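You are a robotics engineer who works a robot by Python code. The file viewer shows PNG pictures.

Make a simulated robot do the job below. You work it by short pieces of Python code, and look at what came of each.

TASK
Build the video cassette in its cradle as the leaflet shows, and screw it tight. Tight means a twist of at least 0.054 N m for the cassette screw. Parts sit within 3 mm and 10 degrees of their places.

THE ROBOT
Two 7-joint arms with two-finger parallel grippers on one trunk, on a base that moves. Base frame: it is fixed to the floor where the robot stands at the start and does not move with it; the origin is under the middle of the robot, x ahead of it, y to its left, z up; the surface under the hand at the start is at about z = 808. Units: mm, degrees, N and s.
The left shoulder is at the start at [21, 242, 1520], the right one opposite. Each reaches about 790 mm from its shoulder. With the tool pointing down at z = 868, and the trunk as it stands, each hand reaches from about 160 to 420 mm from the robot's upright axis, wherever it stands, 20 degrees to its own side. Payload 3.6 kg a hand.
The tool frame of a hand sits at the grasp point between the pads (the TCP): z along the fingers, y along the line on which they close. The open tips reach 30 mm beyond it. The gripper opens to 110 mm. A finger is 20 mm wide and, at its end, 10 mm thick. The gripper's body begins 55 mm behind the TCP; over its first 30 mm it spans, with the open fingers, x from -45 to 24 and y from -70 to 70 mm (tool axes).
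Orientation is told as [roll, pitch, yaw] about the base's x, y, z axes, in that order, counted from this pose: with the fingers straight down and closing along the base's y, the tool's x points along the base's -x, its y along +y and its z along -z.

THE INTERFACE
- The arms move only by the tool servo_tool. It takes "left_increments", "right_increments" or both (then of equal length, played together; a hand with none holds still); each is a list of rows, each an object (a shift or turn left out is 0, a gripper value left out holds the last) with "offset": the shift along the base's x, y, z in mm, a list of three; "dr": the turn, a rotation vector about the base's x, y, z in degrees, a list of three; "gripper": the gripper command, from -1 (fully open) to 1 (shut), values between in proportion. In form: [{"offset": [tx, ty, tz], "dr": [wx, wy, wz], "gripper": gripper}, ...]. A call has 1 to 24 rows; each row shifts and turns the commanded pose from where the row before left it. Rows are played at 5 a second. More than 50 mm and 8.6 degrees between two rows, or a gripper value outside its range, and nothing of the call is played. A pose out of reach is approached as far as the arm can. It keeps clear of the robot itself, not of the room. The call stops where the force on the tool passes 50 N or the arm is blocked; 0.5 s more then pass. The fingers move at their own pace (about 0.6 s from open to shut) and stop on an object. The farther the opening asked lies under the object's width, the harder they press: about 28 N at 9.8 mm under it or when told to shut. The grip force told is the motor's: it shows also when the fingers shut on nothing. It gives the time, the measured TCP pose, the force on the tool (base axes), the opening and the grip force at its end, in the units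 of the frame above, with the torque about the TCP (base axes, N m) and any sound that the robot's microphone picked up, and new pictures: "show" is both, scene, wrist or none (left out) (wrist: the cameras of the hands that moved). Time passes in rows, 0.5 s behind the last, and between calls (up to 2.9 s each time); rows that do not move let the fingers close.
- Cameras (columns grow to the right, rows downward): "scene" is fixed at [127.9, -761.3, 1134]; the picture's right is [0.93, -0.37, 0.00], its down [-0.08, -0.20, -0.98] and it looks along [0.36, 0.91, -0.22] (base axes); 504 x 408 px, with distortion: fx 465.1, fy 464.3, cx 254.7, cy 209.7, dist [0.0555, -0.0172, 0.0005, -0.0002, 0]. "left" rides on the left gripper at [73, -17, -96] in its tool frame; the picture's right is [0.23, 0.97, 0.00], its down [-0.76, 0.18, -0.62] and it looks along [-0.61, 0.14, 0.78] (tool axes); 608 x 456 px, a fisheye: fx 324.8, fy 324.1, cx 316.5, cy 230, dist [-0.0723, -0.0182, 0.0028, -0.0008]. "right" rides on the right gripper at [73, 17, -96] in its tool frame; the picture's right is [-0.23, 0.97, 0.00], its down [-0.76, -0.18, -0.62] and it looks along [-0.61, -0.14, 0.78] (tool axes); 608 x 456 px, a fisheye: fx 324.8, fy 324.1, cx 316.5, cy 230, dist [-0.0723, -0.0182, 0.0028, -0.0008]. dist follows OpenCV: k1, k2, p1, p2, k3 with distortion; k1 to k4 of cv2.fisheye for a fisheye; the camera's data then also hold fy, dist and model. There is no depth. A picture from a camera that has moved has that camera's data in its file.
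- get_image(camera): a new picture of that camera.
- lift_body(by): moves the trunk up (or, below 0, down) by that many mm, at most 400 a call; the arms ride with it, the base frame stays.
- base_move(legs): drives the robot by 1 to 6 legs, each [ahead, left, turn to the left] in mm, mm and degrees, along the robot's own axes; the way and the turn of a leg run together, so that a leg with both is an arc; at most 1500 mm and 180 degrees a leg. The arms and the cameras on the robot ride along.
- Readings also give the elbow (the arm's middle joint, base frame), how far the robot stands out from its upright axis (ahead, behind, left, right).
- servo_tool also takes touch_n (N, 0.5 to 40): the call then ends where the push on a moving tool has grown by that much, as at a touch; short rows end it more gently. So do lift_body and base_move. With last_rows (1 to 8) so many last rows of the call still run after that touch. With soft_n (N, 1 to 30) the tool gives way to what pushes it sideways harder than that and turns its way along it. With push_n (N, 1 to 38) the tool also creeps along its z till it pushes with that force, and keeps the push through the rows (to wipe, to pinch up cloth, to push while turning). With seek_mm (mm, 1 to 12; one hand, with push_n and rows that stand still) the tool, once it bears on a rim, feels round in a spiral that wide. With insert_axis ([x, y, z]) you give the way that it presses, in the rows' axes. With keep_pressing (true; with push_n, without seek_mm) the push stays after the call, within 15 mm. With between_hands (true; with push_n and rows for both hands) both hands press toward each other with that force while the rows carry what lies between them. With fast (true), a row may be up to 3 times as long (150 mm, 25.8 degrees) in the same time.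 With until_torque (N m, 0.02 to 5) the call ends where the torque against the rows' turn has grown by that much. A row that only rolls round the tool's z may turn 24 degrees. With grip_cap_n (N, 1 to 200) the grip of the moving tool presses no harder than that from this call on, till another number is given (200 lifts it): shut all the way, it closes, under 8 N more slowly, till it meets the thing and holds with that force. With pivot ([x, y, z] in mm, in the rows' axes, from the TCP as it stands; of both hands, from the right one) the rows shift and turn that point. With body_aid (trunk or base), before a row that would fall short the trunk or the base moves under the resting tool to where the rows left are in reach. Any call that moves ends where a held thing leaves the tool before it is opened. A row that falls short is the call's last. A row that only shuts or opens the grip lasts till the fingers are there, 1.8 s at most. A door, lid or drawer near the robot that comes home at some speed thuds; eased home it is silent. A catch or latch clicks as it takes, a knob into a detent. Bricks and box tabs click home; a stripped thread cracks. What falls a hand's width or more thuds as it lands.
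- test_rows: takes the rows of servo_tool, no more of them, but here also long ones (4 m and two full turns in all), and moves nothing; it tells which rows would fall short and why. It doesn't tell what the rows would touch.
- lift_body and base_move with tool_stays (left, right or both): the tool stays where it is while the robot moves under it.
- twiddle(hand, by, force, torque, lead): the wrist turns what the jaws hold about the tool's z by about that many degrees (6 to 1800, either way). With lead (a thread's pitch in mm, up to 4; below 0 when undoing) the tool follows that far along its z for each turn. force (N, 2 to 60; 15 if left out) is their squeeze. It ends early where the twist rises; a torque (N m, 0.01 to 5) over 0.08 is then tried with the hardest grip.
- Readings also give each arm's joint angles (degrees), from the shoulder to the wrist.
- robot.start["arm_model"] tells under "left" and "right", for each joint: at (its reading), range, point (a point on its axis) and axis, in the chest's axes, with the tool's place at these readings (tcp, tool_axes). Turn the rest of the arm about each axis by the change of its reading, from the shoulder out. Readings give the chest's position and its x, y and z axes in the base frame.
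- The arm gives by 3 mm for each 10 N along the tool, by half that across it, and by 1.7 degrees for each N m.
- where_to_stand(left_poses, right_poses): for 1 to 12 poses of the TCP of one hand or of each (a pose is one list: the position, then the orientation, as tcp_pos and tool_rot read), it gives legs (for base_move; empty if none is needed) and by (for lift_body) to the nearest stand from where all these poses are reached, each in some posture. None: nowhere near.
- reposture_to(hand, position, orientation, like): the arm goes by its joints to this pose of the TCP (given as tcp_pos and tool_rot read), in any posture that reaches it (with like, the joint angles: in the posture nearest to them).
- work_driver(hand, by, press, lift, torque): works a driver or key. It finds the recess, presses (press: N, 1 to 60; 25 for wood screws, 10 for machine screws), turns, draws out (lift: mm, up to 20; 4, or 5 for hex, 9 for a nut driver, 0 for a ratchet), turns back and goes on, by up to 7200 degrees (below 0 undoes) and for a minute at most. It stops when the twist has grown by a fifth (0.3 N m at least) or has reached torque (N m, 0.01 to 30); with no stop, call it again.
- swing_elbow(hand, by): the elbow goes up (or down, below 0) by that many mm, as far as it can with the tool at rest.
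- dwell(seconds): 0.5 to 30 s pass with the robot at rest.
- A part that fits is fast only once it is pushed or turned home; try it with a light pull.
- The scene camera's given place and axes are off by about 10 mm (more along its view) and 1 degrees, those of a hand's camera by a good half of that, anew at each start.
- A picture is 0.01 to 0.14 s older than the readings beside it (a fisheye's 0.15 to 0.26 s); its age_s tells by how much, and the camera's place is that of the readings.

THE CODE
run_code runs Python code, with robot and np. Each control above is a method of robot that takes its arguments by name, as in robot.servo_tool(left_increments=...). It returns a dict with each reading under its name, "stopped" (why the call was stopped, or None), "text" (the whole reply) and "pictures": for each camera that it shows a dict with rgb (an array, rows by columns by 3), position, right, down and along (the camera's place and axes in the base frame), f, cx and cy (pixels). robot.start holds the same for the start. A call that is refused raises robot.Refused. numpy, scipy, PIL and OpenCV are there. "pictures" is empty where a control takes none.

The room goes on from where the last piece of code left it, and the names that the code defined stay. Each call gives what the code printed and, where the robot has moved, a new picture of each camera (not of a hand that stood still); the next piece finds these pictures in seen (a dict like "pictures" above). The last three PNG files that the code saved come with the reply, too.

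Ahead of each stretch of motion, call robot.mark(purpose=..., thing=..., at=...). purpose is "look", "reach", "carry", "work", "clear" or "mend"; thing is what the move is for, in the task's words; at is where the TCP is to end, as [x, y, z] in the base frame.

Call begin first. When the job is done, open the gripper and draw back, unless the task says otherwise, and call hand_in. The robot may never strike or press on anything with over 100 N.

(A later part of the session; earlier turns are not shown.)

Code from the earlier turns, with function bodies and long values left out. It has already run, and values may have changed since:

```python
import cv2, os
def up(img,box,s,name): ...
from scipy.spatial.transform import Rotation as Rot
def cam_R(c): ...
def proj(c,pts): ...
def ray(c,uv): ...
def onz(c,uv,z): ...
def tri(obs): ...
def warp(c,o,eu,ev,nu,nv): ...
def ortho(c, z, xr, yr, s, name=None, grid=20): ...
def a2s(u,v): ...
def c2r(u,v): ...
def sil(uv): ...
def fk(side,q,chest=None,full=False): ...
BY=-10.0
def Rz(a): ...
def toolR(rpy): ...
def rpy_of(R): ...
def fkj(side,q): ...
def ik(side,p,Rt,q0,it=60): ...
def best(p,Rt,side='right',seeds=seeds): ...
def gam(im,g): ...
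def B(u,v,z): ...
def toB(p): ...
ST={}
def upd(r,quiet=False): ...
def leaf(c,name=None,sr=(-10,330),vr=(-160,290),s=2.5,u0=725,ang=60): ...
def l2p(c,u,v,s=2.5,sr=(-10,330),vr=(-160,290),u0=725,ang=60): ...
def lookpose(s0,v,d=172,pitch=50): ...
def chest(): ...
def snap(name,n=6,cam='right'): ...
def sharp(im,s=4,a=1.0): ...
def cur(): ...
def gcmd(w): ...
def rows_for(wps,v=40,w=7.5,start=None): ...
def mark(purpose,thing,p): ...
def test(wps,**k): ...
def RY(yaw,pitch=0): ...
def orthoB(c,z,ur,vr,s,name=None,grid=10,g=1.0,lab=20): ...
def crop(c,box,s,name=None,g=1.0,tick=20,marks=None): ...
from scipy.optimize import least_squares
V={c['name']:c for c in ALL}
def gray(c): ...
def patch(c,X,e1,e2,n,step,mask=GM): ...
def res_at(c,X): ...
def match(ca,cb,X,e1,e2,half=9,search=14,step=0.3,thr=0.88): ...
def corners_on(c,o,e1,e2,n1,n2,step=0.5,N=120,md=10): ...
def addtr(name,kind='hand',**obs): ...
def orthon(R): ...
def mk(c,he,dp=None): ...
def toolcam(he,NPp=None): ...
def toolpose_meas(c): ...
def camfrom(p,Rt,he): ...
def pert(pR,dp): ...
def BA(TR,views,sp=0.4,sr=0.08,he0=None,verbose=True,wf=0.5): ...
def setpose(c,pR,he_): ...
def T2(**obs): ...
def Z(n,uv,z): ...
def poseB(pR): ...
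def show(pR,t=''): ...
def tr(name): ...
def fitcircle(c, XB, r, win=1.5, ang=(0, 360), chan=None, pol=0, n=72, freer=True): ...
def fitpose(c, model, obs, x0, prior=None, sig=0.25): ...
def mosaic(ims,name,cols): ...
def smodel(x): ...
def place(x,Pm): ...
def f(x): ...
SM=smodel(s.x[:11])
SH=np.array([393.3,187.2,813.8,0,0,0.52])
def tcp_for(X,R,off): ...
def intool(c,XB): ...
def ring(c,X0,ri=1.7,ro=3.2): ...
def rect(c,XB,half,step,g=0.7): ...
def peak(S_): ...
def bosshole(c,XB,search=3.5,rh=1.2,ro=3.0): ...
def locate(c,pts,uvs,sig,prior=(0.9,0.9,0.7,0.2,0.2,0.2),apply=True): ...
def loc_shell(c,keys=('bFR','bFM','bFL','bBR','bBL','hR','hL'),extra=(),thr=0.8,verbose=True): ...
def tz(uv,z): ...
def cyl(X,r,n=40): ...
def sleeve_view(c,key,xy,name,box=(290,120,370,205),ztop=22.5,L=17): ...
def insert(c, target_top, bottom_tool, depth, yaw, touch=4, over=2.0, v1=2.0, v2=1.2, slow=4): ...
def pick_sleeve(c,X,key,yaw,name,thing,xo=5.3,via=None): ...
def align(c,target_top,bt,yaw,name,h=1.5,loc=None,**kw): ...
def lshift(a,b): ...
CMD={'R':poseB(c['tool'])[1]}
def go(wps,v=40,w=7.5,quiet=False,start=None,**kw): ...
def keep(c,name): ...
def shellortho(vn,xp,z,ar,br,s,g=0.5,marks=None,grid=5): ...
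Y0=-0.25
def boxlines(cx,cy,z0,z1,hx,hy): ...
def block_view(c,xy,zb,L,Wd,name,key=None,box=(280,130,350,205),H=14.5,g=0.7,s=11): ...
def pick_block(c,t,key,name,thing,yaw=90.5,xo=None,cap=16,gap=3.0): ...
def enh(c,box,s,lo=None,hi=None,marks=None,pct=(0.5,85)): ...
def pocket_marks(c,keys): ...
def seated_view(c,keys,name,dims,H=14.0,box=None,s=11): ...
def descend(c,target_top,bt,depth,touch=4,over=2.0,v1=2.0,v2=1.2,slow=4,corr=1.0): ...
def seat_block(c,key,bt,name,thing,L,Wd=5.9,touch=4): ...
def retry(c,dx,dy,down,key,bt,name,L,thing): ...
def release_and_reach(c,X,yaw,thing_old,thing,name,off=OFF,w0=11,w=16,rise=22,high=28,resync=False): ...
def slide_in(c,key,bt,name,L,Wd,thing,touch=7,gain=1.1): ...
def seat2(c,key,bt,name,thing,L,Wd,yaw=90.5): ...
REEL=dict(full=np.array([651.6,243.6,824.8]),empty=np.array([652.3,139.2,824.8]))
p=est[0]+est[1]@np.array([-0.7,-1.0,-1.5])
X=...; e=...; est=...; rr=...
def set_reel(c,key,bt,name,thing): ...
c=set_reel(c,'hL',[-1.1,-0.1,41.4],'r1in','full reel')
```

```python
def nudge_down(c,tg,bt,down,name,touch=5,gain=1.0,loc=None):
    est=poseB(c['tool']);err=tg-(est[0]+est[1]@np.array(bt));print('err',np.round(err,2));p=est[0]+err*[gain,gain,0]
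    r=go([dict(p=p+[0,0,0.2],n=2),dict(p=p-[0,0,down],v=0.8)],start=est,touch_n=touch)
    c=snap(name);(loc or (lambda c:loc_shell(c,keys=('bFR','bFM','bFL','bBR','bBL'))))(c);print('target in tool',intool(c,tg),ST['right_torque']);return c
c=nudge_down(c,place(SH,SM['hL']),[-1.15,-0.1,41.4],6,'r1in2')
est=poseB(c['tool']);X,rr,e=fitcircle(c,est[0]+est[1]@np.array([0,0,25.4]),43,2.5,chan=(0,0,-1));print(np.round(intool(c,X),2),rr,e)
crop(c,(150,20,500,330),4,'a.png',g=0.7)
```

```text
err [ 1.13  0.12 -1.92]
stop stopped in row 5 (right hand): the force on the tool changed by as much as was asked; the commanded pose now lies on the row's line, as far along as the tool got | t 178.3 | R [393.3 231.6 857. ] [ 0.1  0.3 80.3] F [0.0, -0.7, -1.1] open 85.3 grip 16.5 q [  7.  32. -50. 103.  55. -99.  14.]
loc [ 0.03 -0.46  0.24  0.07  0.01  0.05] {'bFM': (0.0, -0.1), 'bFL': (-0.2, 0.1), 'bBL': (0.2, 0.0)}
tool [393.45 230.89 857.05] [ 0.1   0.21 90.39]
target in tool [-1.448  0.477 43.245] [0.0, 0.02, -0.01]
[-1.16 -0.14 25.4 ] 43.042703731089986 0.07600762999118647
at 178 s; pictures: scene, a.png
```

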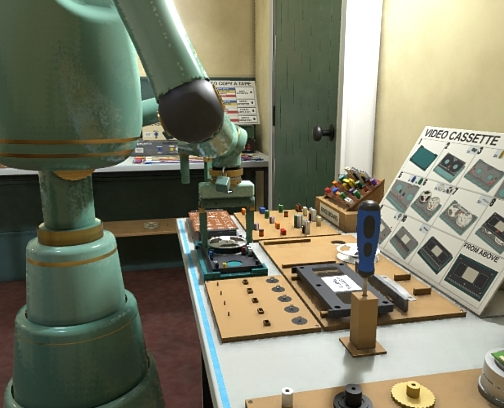

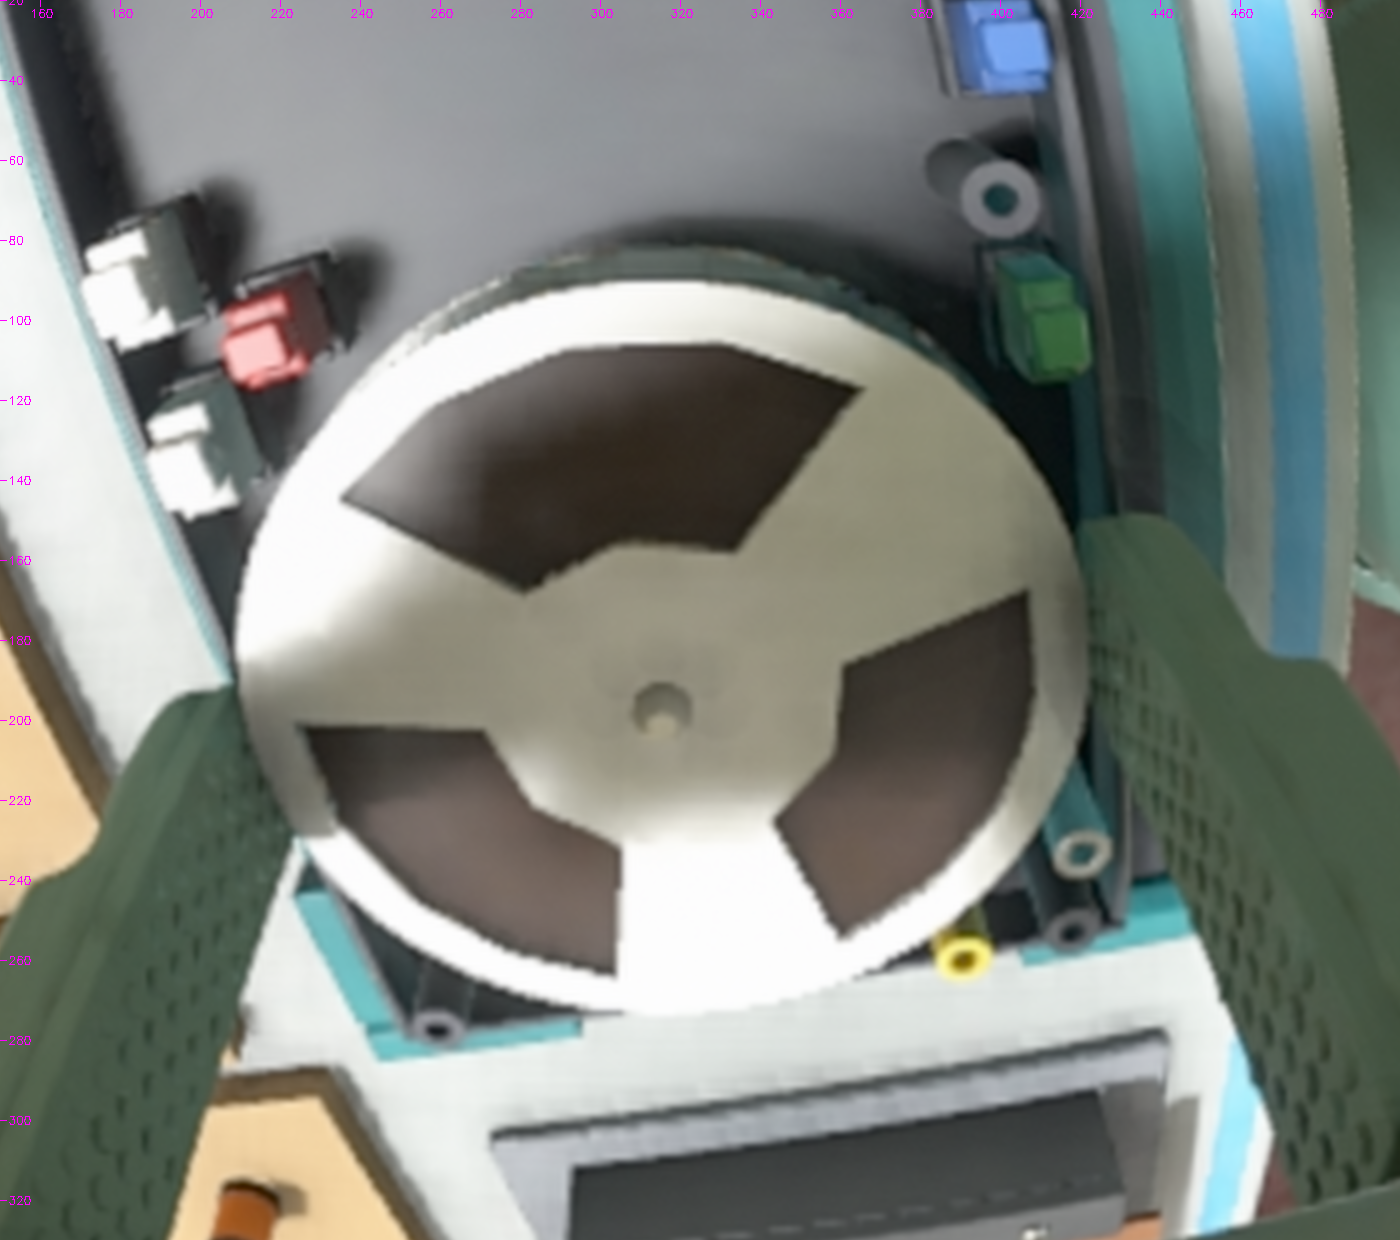

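```python
Xe=REEL['empty']+[1.5,1.2,1.8]
c=release_and_reach(c,Xe,90.5,'full reel','empty reel','r2pre',off=[0,Y0,25.0],w0=93,w=99,rise=24,high=36)
c1=V['r2pre_prev']
for h in(17,18,19,20):
    X,rr,e=fitcircle(c1,place(SH,[0,45,h]),43,2.5,chan=(0,0,-1));print(h,np.round(Rz(-SH[5])@(X-SH[:3]),2),round(rr,2),round(e,2))
est=poseB(c['tool'])
for zt in(24,25,26):
    X,rr,e=fitcircle(c,est[0]+est[1]@np.array([0,0,zt]),43,3,chan=(0,0,-1));print(zt,np.round(intool(c,X),2),rr,e)
crop(c,(150,40,500,330),3,'a.png',g=1.0,marks=[(proj(c,cyl(X,rr)@Rz(BY).T),(255,0,0))])
```

```text
loc [-0.68  0.13 -0.05 -0.   -0.01  0.02] {'bFM': (0.0, -0.0), 'bFL': (-0.1, 0.0), 'bBL': (0.1, 0.0)}
tool [392.32 230.8  880.  ] [ 0.03  0.2  90.43]
stop None | t 182.6 | R [653.5 138.9 851.4] [ 0.2  0.3 80.4] F [-0.4, 0.5, -0.2] open 98.7 grip 0.0 q [ 35.  29. -40.  48.  69. -81. -37.]
 [653.75 140.81 851.58] [ 0.16  0.29 90.47]
[653.55  140.398 851.6  ]
17 [ 0.75 45.35 17.  ] 43.3 0.11
18 [ 0.64 44.86 18.  ] 42.97 0.11
19 [ 0.48 44.32 19.  ] 42.6 0.1
20 [ 0.33 43.79 20.  ] 42.28 0.11
24 [ 1.7   0.09 24.01] 42.14517749032541 0.09339777082343906
25 [ 1.08 -0.02 25.01] 42.563429593257716 0.09512056878755266
26 [ 0.46 -0.18 26.  ] 42.95921985201967 0.10054071507750773
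at 183 s; pictures: scene, right, a.png
```

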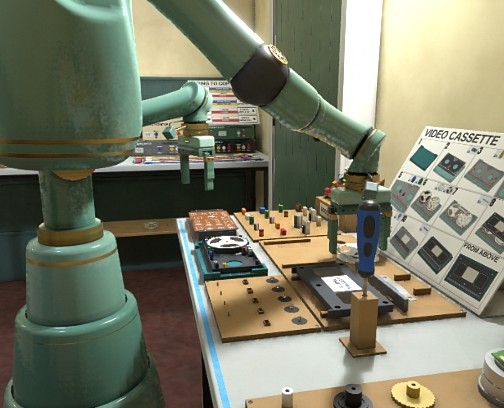

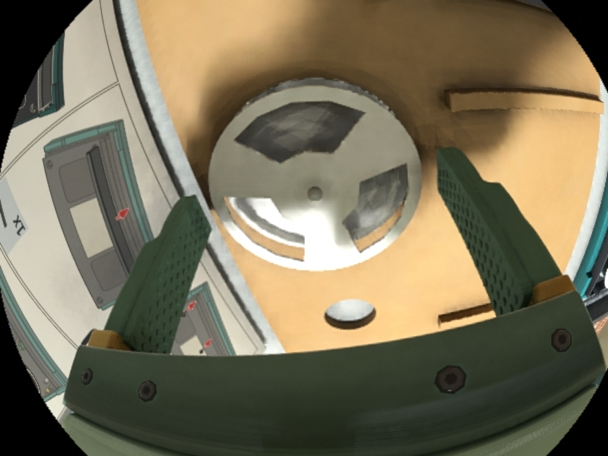

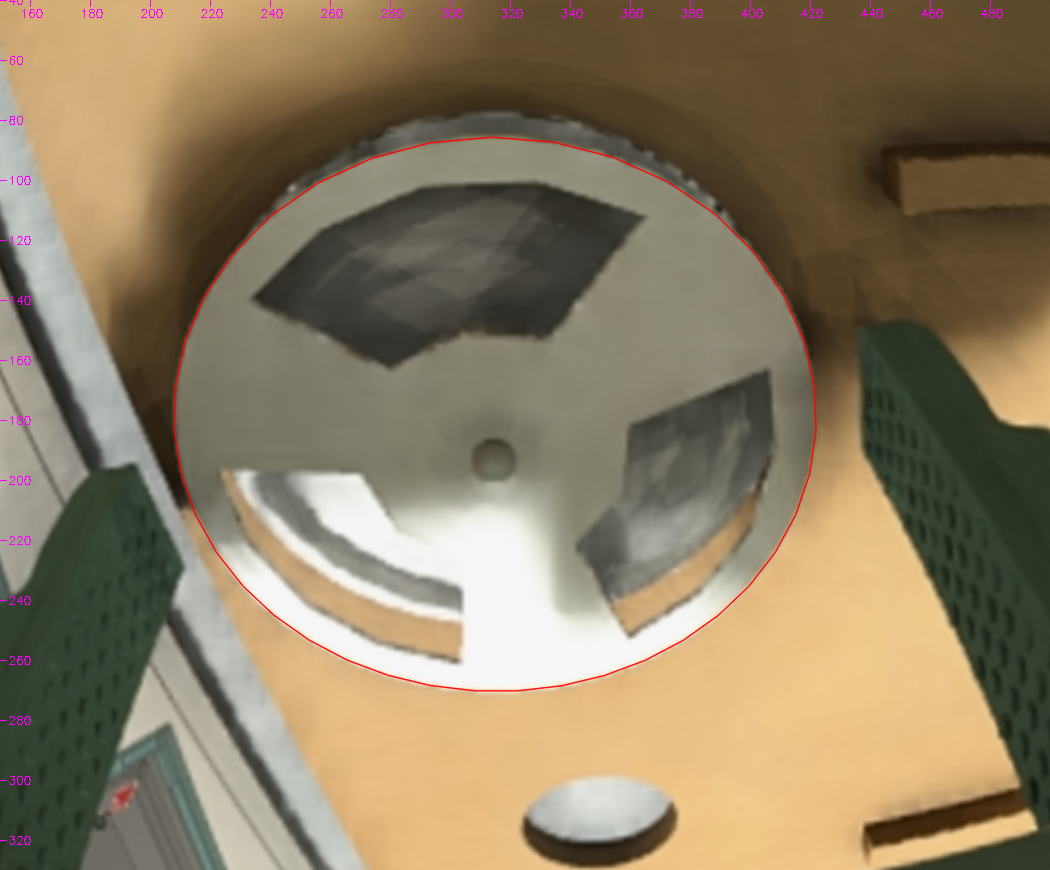

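```python
est=poseB(c['tool']);p=est[0]+est[1]@np.array([0.3,0,1.5])
r=go([dict(p=p),dict(g=gcmd(70)),dict(n=2)],start=est,grip_cap_n=16)
if 80<ST['right_opening']<89:
    pp=place(SH,SM['hR'])+[0,0,42.7+20.5]
    mark('carry','empty reel',pp)
    r=go([dict(p=p+[0,0,8],v=4),dict(p=p+[-15,0,34],v=20),dict(p=pp+[25,-3,10],R=RY(90.5)),dict(p=pp+[0,0,3],v=14),dict(p=pp,v=3),dict(n=1)],start=(p,est[1]))
    c=snap('r2hover');loc_shell(c,keys=('bFR','bFM','bFL','bBR','bBL'));print('hole in tool',intool(c,place(SH,SM['hR'])))
    est=poseB(c['tool'])
    for zt in(24,25,26):
        X,rr,e=fitcircle(c,est[0]+est[1]@np.array([0,0,zt]),43,2.5,chan=(0,0,-1));print(zt,np.round(intool(c,X),2),rr,e)
    crop(c,(150,20,500,330),3,'a.png',g=0.8)
```

```text
stop None | t 184.3 | R [652.3 139.5 850.5] [ 0.2  0.3 80.4] F [0.1, 0.9, -0.5] open 84.7 grip 15.9 q [ 35.  29. -40.  48.  69. -81. -37.]
stop stopped in row 11 (right hand): the held thing left the tool; the commanded pose is now the measured one | t 186.8 | R [455.6 136.5 887.7] [-0.2  0.3 80.3] F [0.3, 0.1, 0.2] open 70.0 grip 0.1 q [  4.  48. -41. 107.  65. -92.   3.]
loc [-0.18  0.5   2.02  0.1  -0.07  0.13] {'bFR': (0.0, -0.1), 'bFM': (0.1, -0.1), 'bBR': (0.0, 0.2), 'bBL': (-0.1, 0.1)}
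tool [455.16 137.23 889.32] [-0.23  0.2  90.52]
hole in tool [-5.811 61.706 75.252]
24 [ 1.86 -0.14 24.01] 41.65523727169587 0.2366487357052137
25 [ 2.79 -0.24 25.01] 43.25436728740202 0.21798662949743824
26 [ 0.94  0.83 26.  ] 42.03259957583391 0.21663614063669517
at 187 s; pictures: scene, right, a.png
```

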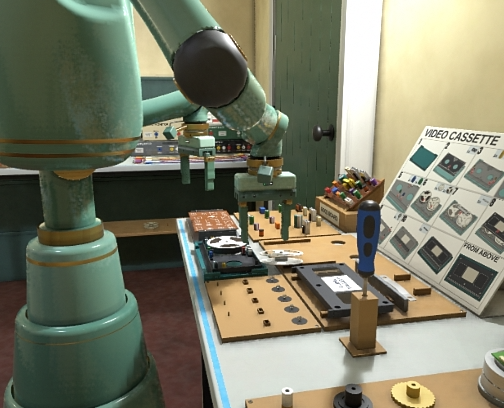

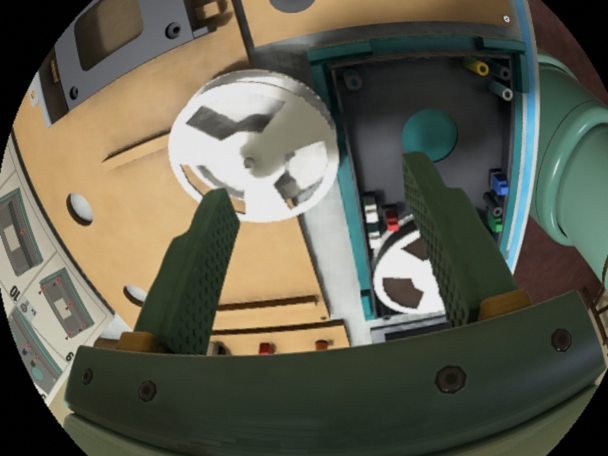

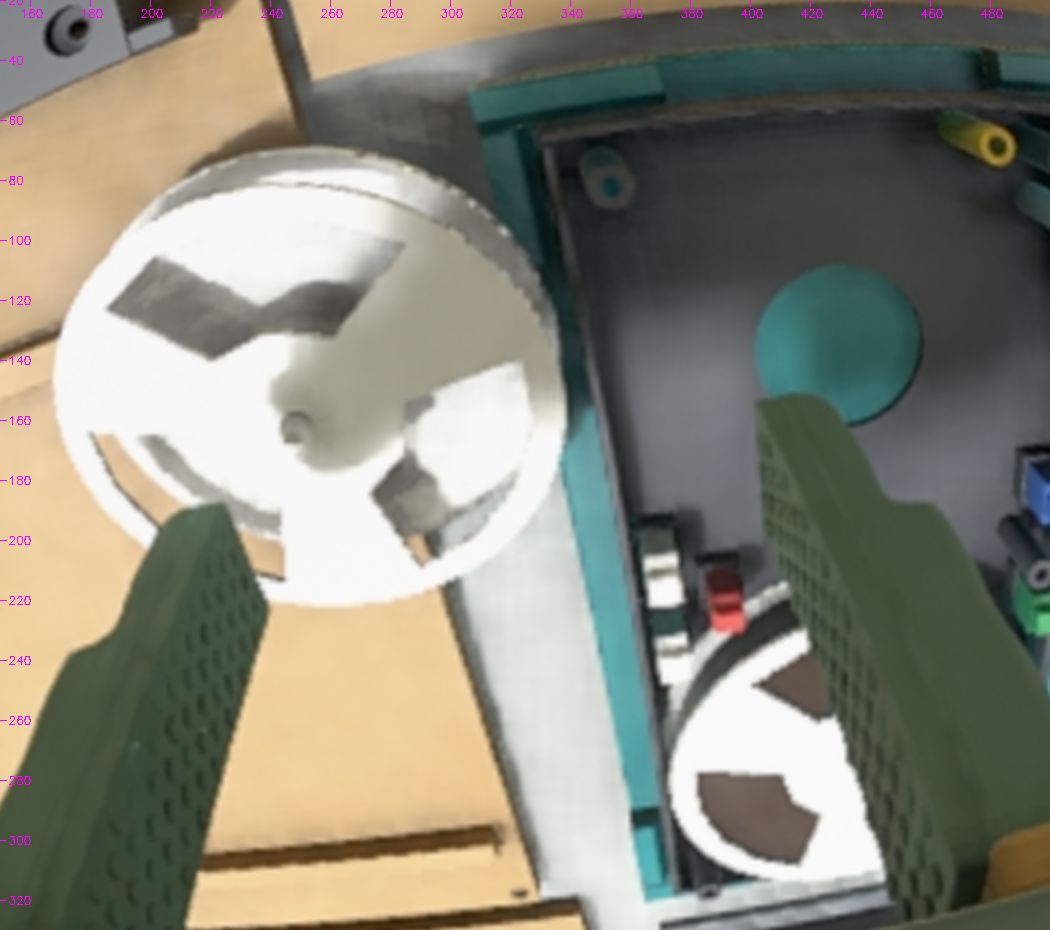

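```python
print([l for l in r['text'].split('\n') if not l.startswith(('left','right','chest','trunk','robot','stands'))])
r=upd(robot.dwell(seconds=1.0))
c=snap('fell',10);loc_shell(c,keys=('bFR','bFM','bFL','bBR','bBL','hR'))
CMD['R']=poseB(toolpose_meas(c))[1]
def edgepts(c,center,r,Rm=np.eye(3),win=2.5,n=90,chan=(0,0,-1),ang=(0,360)):
    f=np.asarray(c['f32'],np.float32);a=np.radians(np.linspace(*ang,n,endpoint=False));d=np.linspace(-win,win,41)
    loc=np.stack([(r+d[None])*np.cos(a)[:,None],(r+d[None])*np.sin(a)[:,None],np.zeros((n,41))],-1)
    m=proj(c,(loc@Rm.T+center)@Rz(BY).T).astype(np.float32);pr=cv2.remap(f,m[...,0],m[...,1],cv2.INTER_CUBIC)
    s=np.gradient(pr,axis=1)@np.array(chan,float);s=cv2.GaussianBlur(s.astype(np.float32),(5,1),1.0);k=s.argmax(1)
    return m[np.arange(n),k],s[np.arange(n),k]
def fitdisc(c,x0,r=43.0,pts=None,its=3,win=3.0,prior=10):
    x=np.array(x0,float)
    for it in range(its):
        Rm=Rot.from_euler('xy',x[3:],degrees=True).as_matrix()
        if pts is None or it>0: q,s=edgepts(c,x[:3],r,Rm,win=win if it<2 else 1.2);q=q[s>np.percentile(s,25)]
        else: q=pts
        rays=np.array([toB(ray(c,a)) for a in q]);o=toB(c['position'])
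        def f(x):
            n=Rot.from_euler('xy',x[3:],degrees=True).as_matrix()[:,2];P_=o+rays*((x[:3]-o)@n/(rays@n))[:,None]
            return np.r_[(np.linalg.norm(P_-x[:3],axis=1)-r)/0.15,x[3:]/prior]
        s_=least_squares(f,x,loss='cauchy',f_scale=1.5);x=s_.x
    return x,np.median(np.abs(s_.fun))*0.15,q
crop(c,(150,50,380,240),6,'a.png',g=1.6,tick=10)
sc=snap('sc',6,'scene');crop(sc,(190,215,330,290),10,'b.png',g=1.0,tick=10)
```

```text
['time: 186.8', 'stopped in row 11 (right hand): the held thing left the tool; the commanded pose is now the measured one']
stop None | t 187.8 | R [455.3 136.4 887.6] [-0.3  0.3 80.3] F [0.0, -0.2, 0.4] open 70.0 grip 0.0 q [  5.  48. -41. 107.  65. -92.   3.]
loc [0.67 0.75 0.94 0.03 0.06 0.22] {'bFR': (0.0, -0.0), 'bFM': (0.1, -0.0), 'bBR': (-0.1, 0.1), 'bBL': (-0.0, -0.0), 'hR': (-0.1, -0.0)}
tool [455.65 137.57 888.12] [-0.22  0.28 90.6 ]
at 188 s; pictures: scene, a.png, b.png
```

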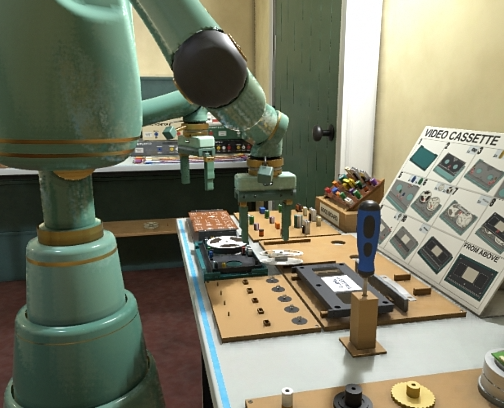

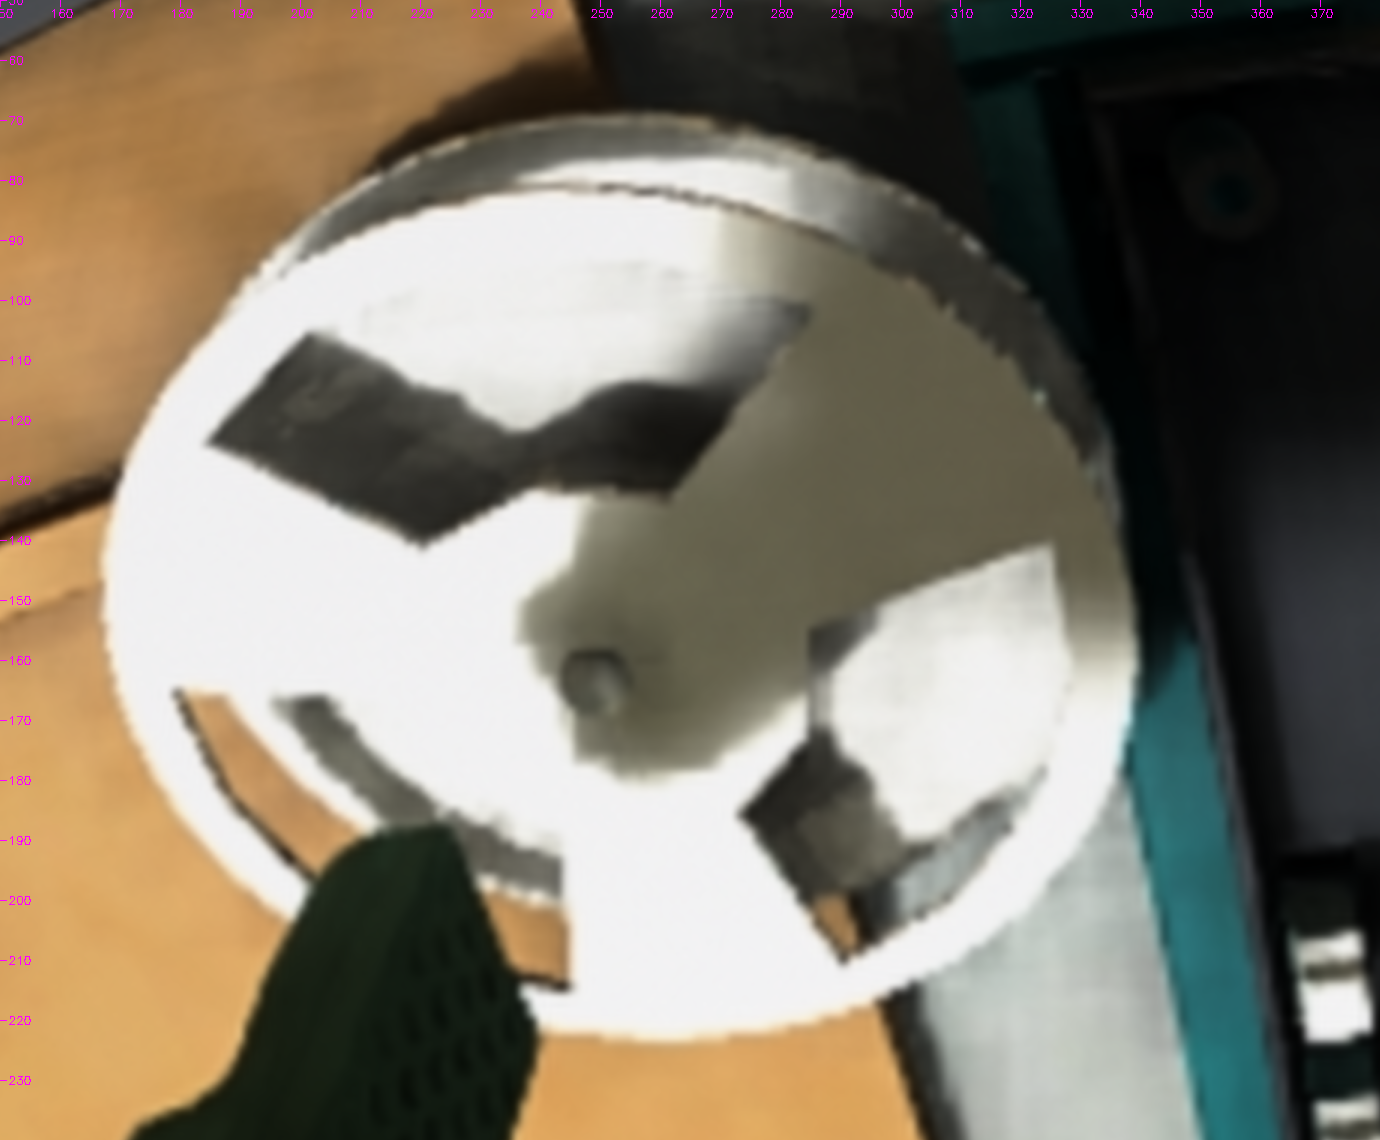

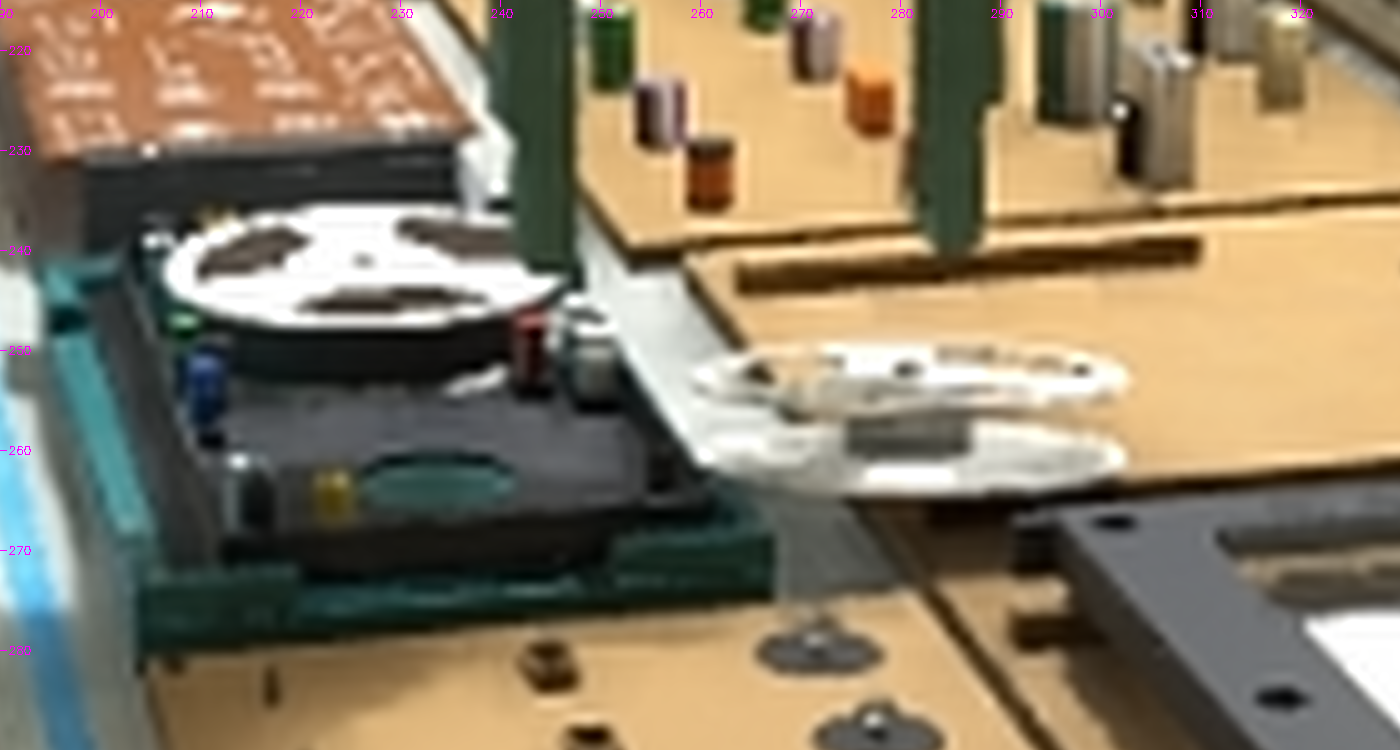

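```python
pts=np.array([(105,570),(135,440),(240,305),(330,237),(450,197),(560,185),(700,203),(850,253),(960,318),(1060,430),(1120,560),(1137,680),(1110,810),(1030,920),(900,995),(780,1030),(660,1040),(540,1028),(280,905),(180,795),(120,680)])/6+[150,50]
x,e,q=fitdisc(c,[488,140,832,-6,0],pts=pts,its=1);print(x,e)
x2,e,q=fitdisc(c,x,its=3,win=1.0);print(x2,e)
Rm=Rot.from_euler('xy',x2[3:],degrees=True).as_matrix()
ms=[(proj(c,(cyl([0,0,z],rr)@Rm.T+x2[:3])@Rz(BY).T),col) for z,rr,col in[(0,43,(255,0,0)),(-15.6,43,(255,255,0)),(-17.9,43,(0,255,255)),(0,3,(255,0,0))]]
crop(c,(150,50,380,240),6,'a.png',g=1.0,tick=10,marks=ms)
RF=x2
for a in range(0,360,45): print(a,np.round(np.array([43*np.cos(np.radians(a)),43*np.sin(np.radians(a)),-17.9])@Rm.T+x2[:3],1))
orthoB(c,815,(430,600),(60,220),7,'b.png',g=0.8)
```

```text
[487.282 131.28  833.149  -9.414   3.841] 0.14121000166796632
[487.267 131.668 832.92  -10.222   2.066] 0.14611956596132814
0 [529.6 128.5 813.8]
45 [516.8 158.4 808.8]
90 [486.4 170.8 807.7]
135 [456.1 158.4 811. ]
180 [443.7 128.5 816.9]
225 [456.4  98.6 821.8]
270 [486.9  86.2 822.9]
315 [517.2  98.6 819.6]
at 188 s; pictures: a.png, b.png
```

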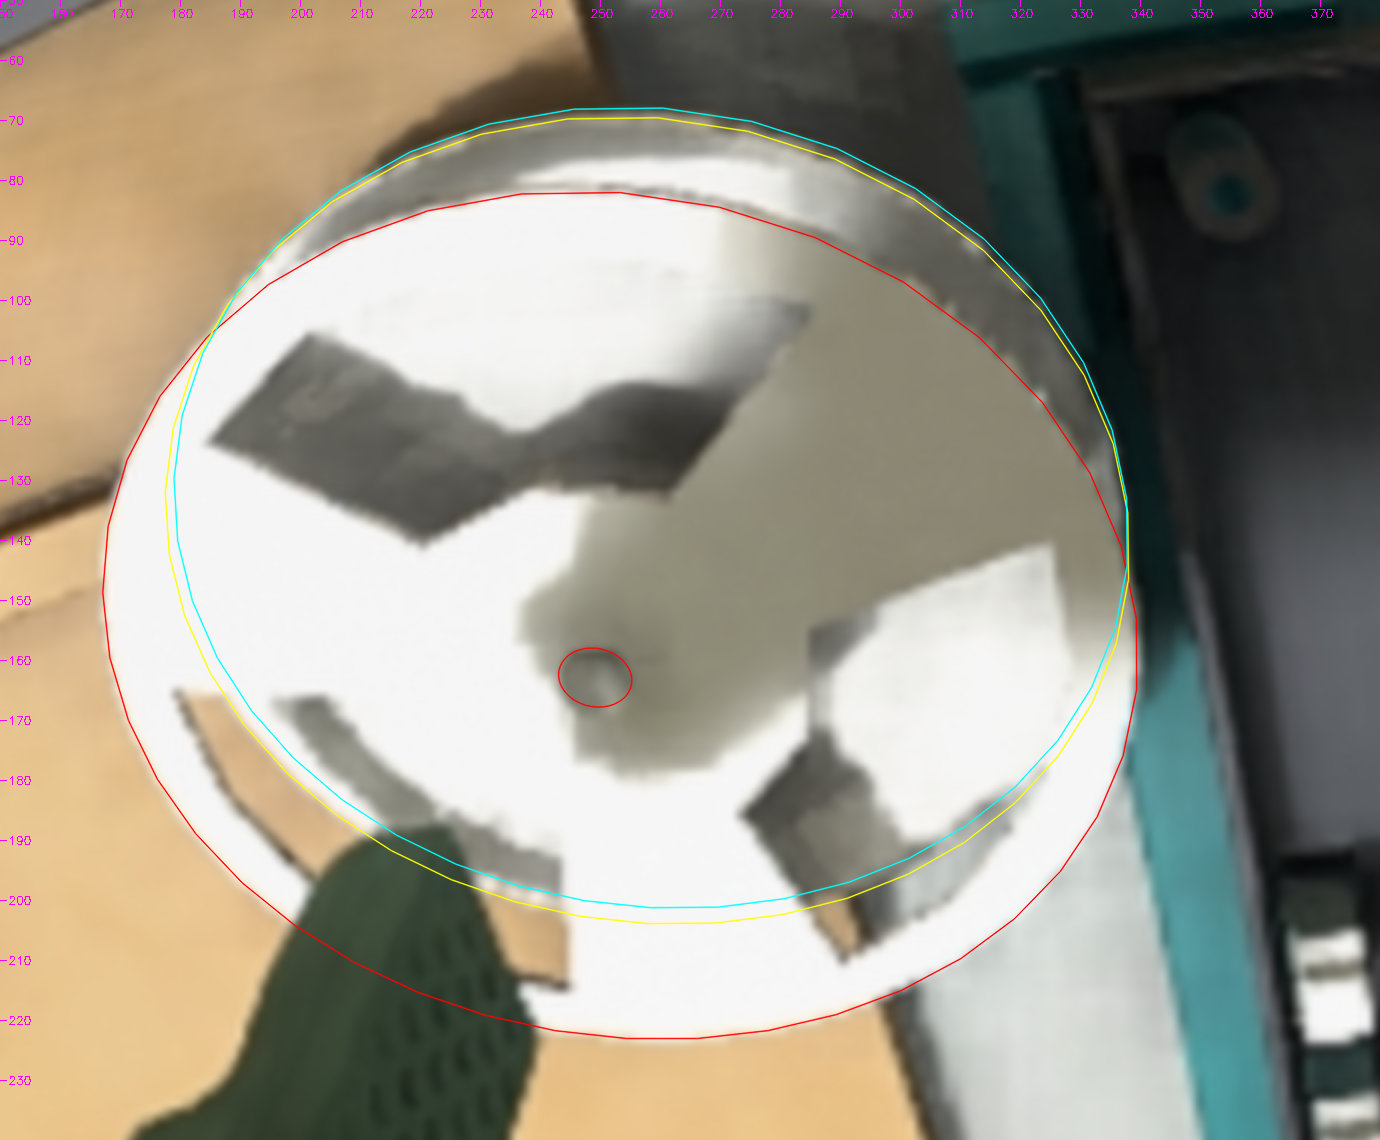

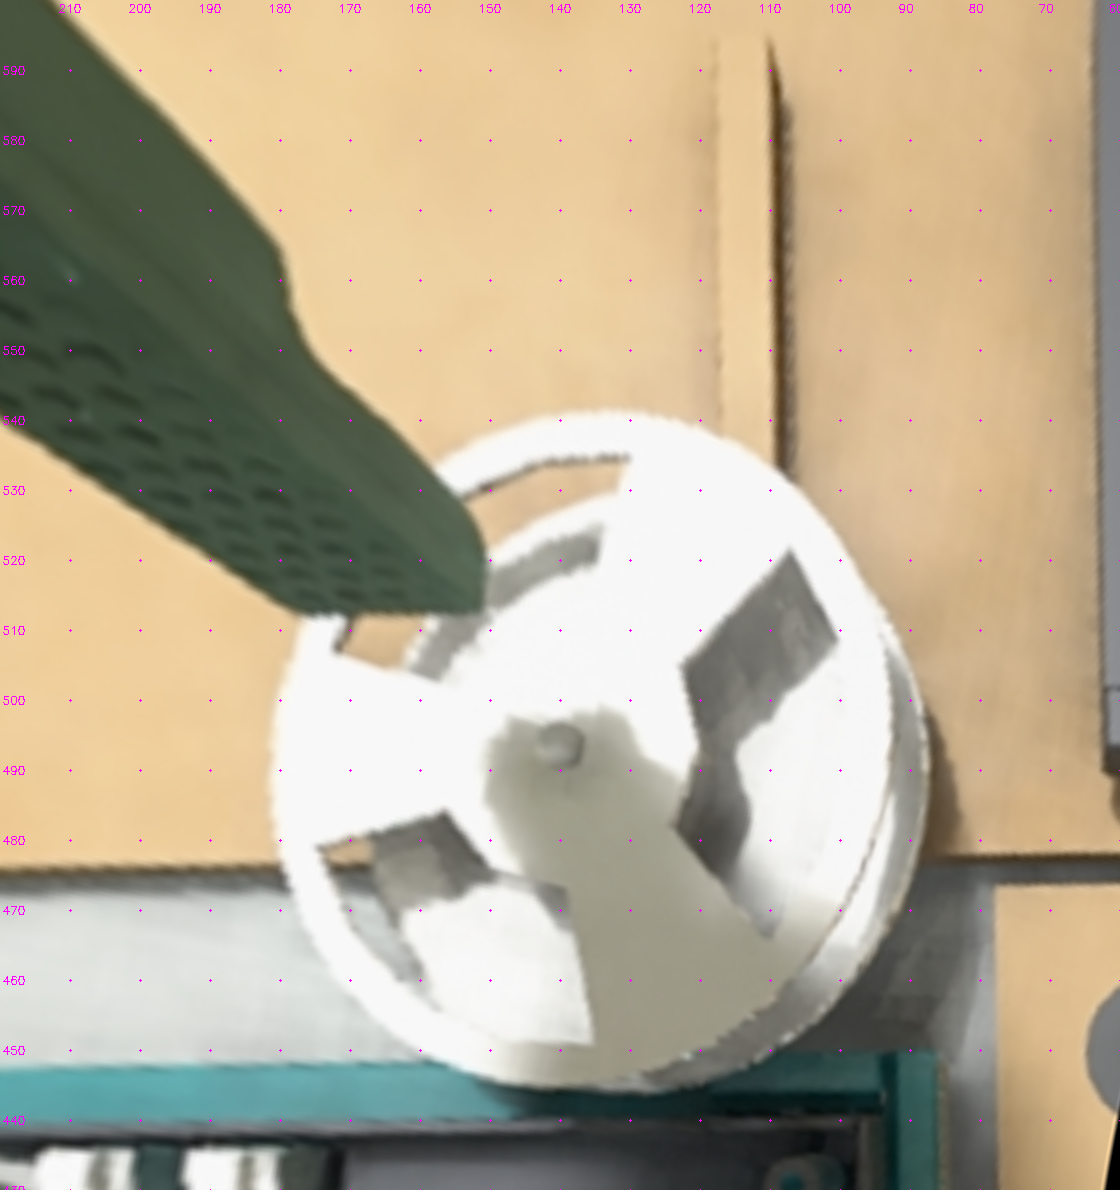

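```python
RF=np.array([487.3,131.5,833.0,-10.0,2.3]);Rr=Rot.from_euler('xy',RF[3:],degrees=True).as_matrix()
Rg=Rr@RY(200);pg=tcp_for(RF[:3],Rg,[0,Y0,12.7]);ax=Rr[:,2]
for sy in(-1,1):
    print([np.round(pg+Rg@np.array([x_,sy*y_,30]),1) for x_ in(-10,10) for y_ in(46.5,56.5)])
est=poseB(c['tool'])
wps=[dict(p=(est[0]+pg+ax*42)/2,R=Rot.from_rotvec(Rot.from_matrix(Rg@CMD['R'].T).as_rotvec()/2).as_matrix()@CMD['R'],g=gcmd(93),w=8.2),dict(p=pg+ax*38,R=Rg,w=8.2),dict(p=pg+ax*26,v=6),dict(p=pg+ax*22,v=2),dict(n=1)]
test([dict(p=wps[0]['p'],R=wps[0]['R']),dict(p=pg+ax*38,R=Rg),dict(p=pg)])
mark('mend','empty reel',pg)
r=go(wps,start=est)
c=snap('fell2',8);loc_shell(c,keys=('bFR','bFM','bFL','bBR','bBL'))
x2,e,q=fitdisc(c,RF,its=3,win=2.0);print(x2,e,intool(c,x2[:3]))
Rm=Rot.from_euler('xy',x2[3:],degrees=True).as_matrix()
ms=[(proj(c,(cyl([0,0,z],rr)@Rm.T+x2[:3])@Rz(BY).T),col) for z,rr,col in[(0,43,(255,0,0)),(-15.6,43,(255,255,0)),(0,3,(255,0,0))]]
for sy in(-1,1): ms.append((proj(c,np.array([pg+Rg@np.array([x_,sy*y_,30]) for x_,y_ in[(-10,46.5),(10,46.5),(10,56.5),(-10,56.5),(-10,46.5)]])@Rz(BY).T),(0,255,0)))
crop(c,(150,40,480,300),4.5,'a.png',g=0.9,tick=10,marks=ms)
```

```text
[array([461.1, 167.9, 810. ]), array([457.7, 177.2, 808.5]), array([479.9, 174.7, 808.1]), array([476.4, 183.9, 806.6])]
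[array([493.5,  81.9, 823.9]), array([497. ,  72.6, 825.4]), array([512.3,  88.6, 822. ]), array([515.7,  79.3, 823.5])]
every row is in reach
stop None | t 191.8 | R [488.8 137.3 866.8] [   8.7   -5.6 -170.3] F [1.0, 0.5, -0.2] open 93.0 grip 0.1 q [  22.   45.  -58.   93.   71.  -97. -103.]
loc [ 0.86 -0.4   1.44  0.11  0.02  0.15] {'bFR': (0.1, -0.0), 'bFM': (0.2, 0.0), 'bBR': (-0.1, 0.0), 'bBL': (-0.2, -0.0)}
tool [489.01 136.92 867.64] [   8.57   -5.62 -160.05]
[487.299 131.121 832.125  -9.887   2.555] 0.10506620235354092 [-0.086 -0.505 36.02 ]
at 192 s; pictures: scene, right, a.png
```

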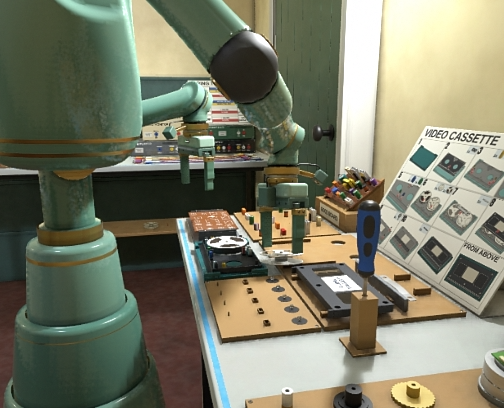

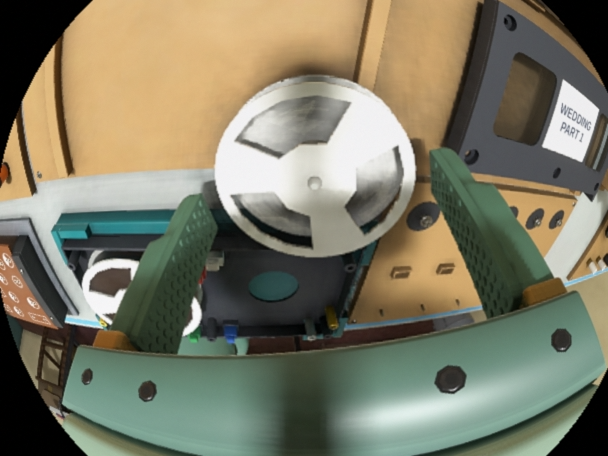

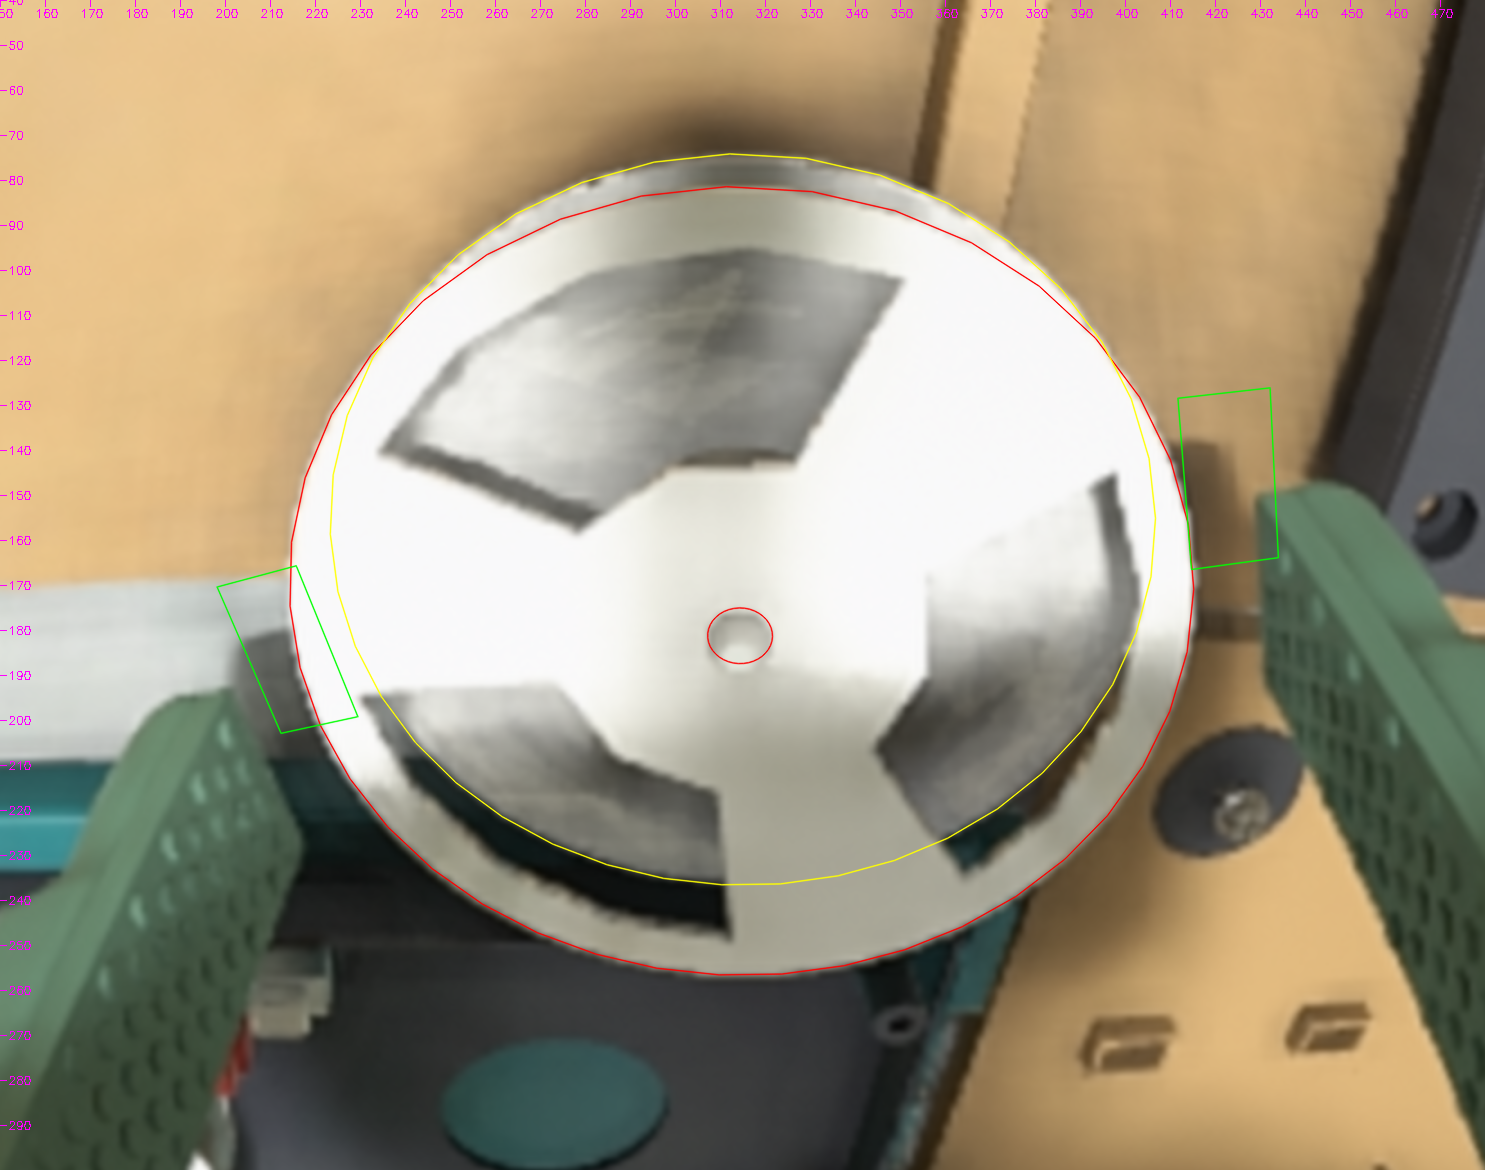

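```python
import inspect
crop(V['fell2'],(0,0,608,456),2,'a.png',g=0.7)
print(x2,RF,ax,pg)
```

```text
[487.299 131.121 832.125  -9.887   2.555] [487.3 131.5 833.  -10.    2.3] [0.04  0.174 0.984] [487.889 133.474 845.534]
at 192 s; pictures: a.png
```

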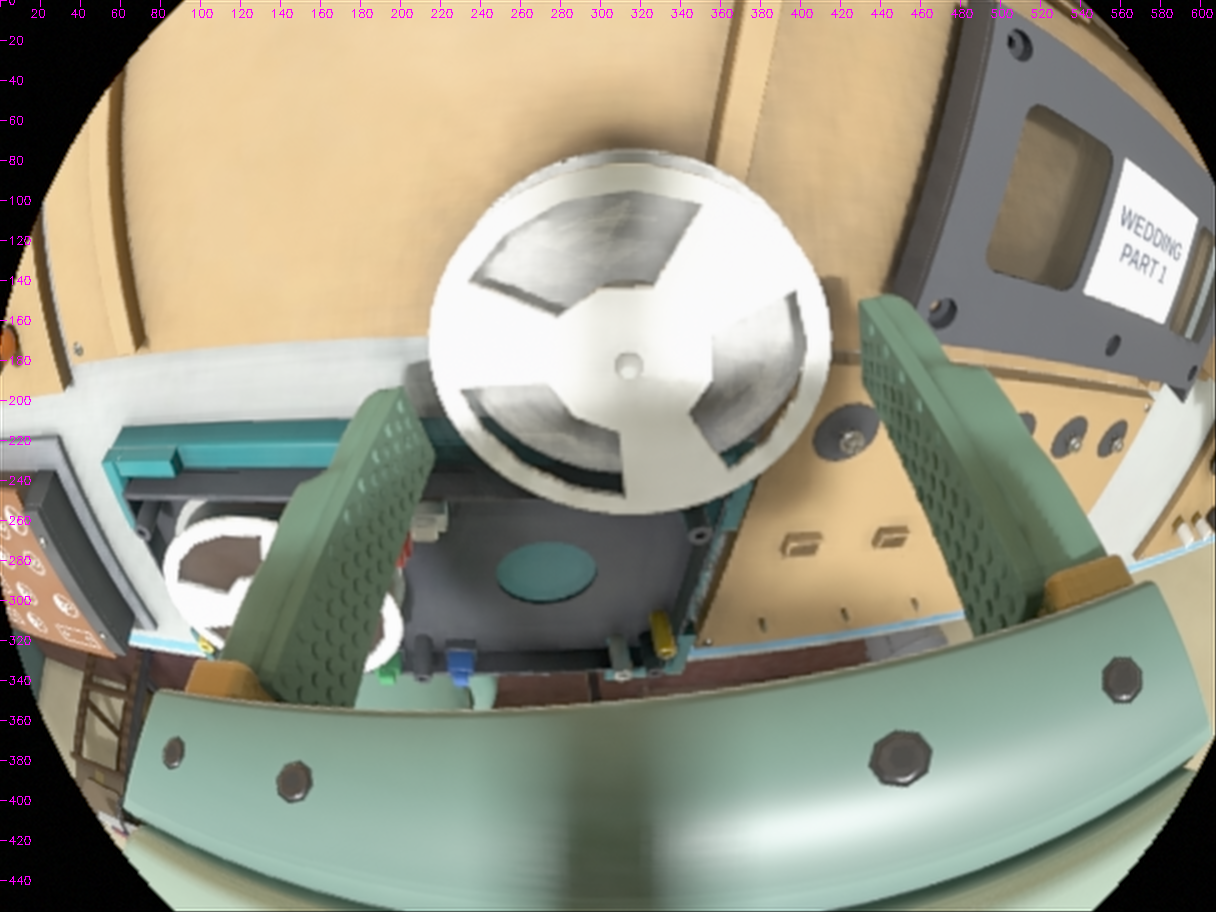

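```python
c=V['fell2'];est=poseB(c['tool']);print(est[0],intool(c,x2[:3]))
Rr=Rot.from_euler('xy',x2[3:],degrees=True).as_matrix();ax=Rr[:,2]
pg=tcp_for(x2[:3],est[1],[0,Y0,12.4]);print(pg)
mark('mend','empty reel',pg)
r=go([dict(p=pg+ax*7,v=6),dict(p=pg,v=1.5),dict(n=1)],start=est,touch_n=5)
c=snap('fell3');loc_shell(c)
x3,e,q=fitdisc(c,x2);print(x3,e,intool(c,x3[:3]),ST['right_torque'])
crop(c,(0,0,608,456),2,'a.png',g=0.7)
```

```text
[489.006 136.916 867.638] [-0.086 -0.505 36.02 ]
[487.886 133.036 844.364]
stop stopped in row 9 (right hand): the force on the tool changed by as much as was asked; the commanded pose now lies on the row's line, as far along as the tool got | t 194.1 | R [485.9 133.8 846.6] [   8.6   -5.6 -170.2] F [-0.7, 0.4, 0.9] open 92.9 grip 0.0 q [  21.   43.  -58.   89.   68.  -92. -106.]
loc [ 1.28 -0.37 -0.9   0.08 -0.09  0.07] {'bBR': (-0.0, -0.0), 'bBL': (-0.0, 0.0), 'hR': (0.0, -0.0)}
tool [487.2  133.5  845.38] [   8.51   -5.56 -160.04]
[487.178 131.251 832.581  -9.977   1.976] 0.11529138482376311 [ 0.452  0.189 12.984] [0.04, 0.02, 0.02]
at 194 s; pictures: scene, right, a.png
```

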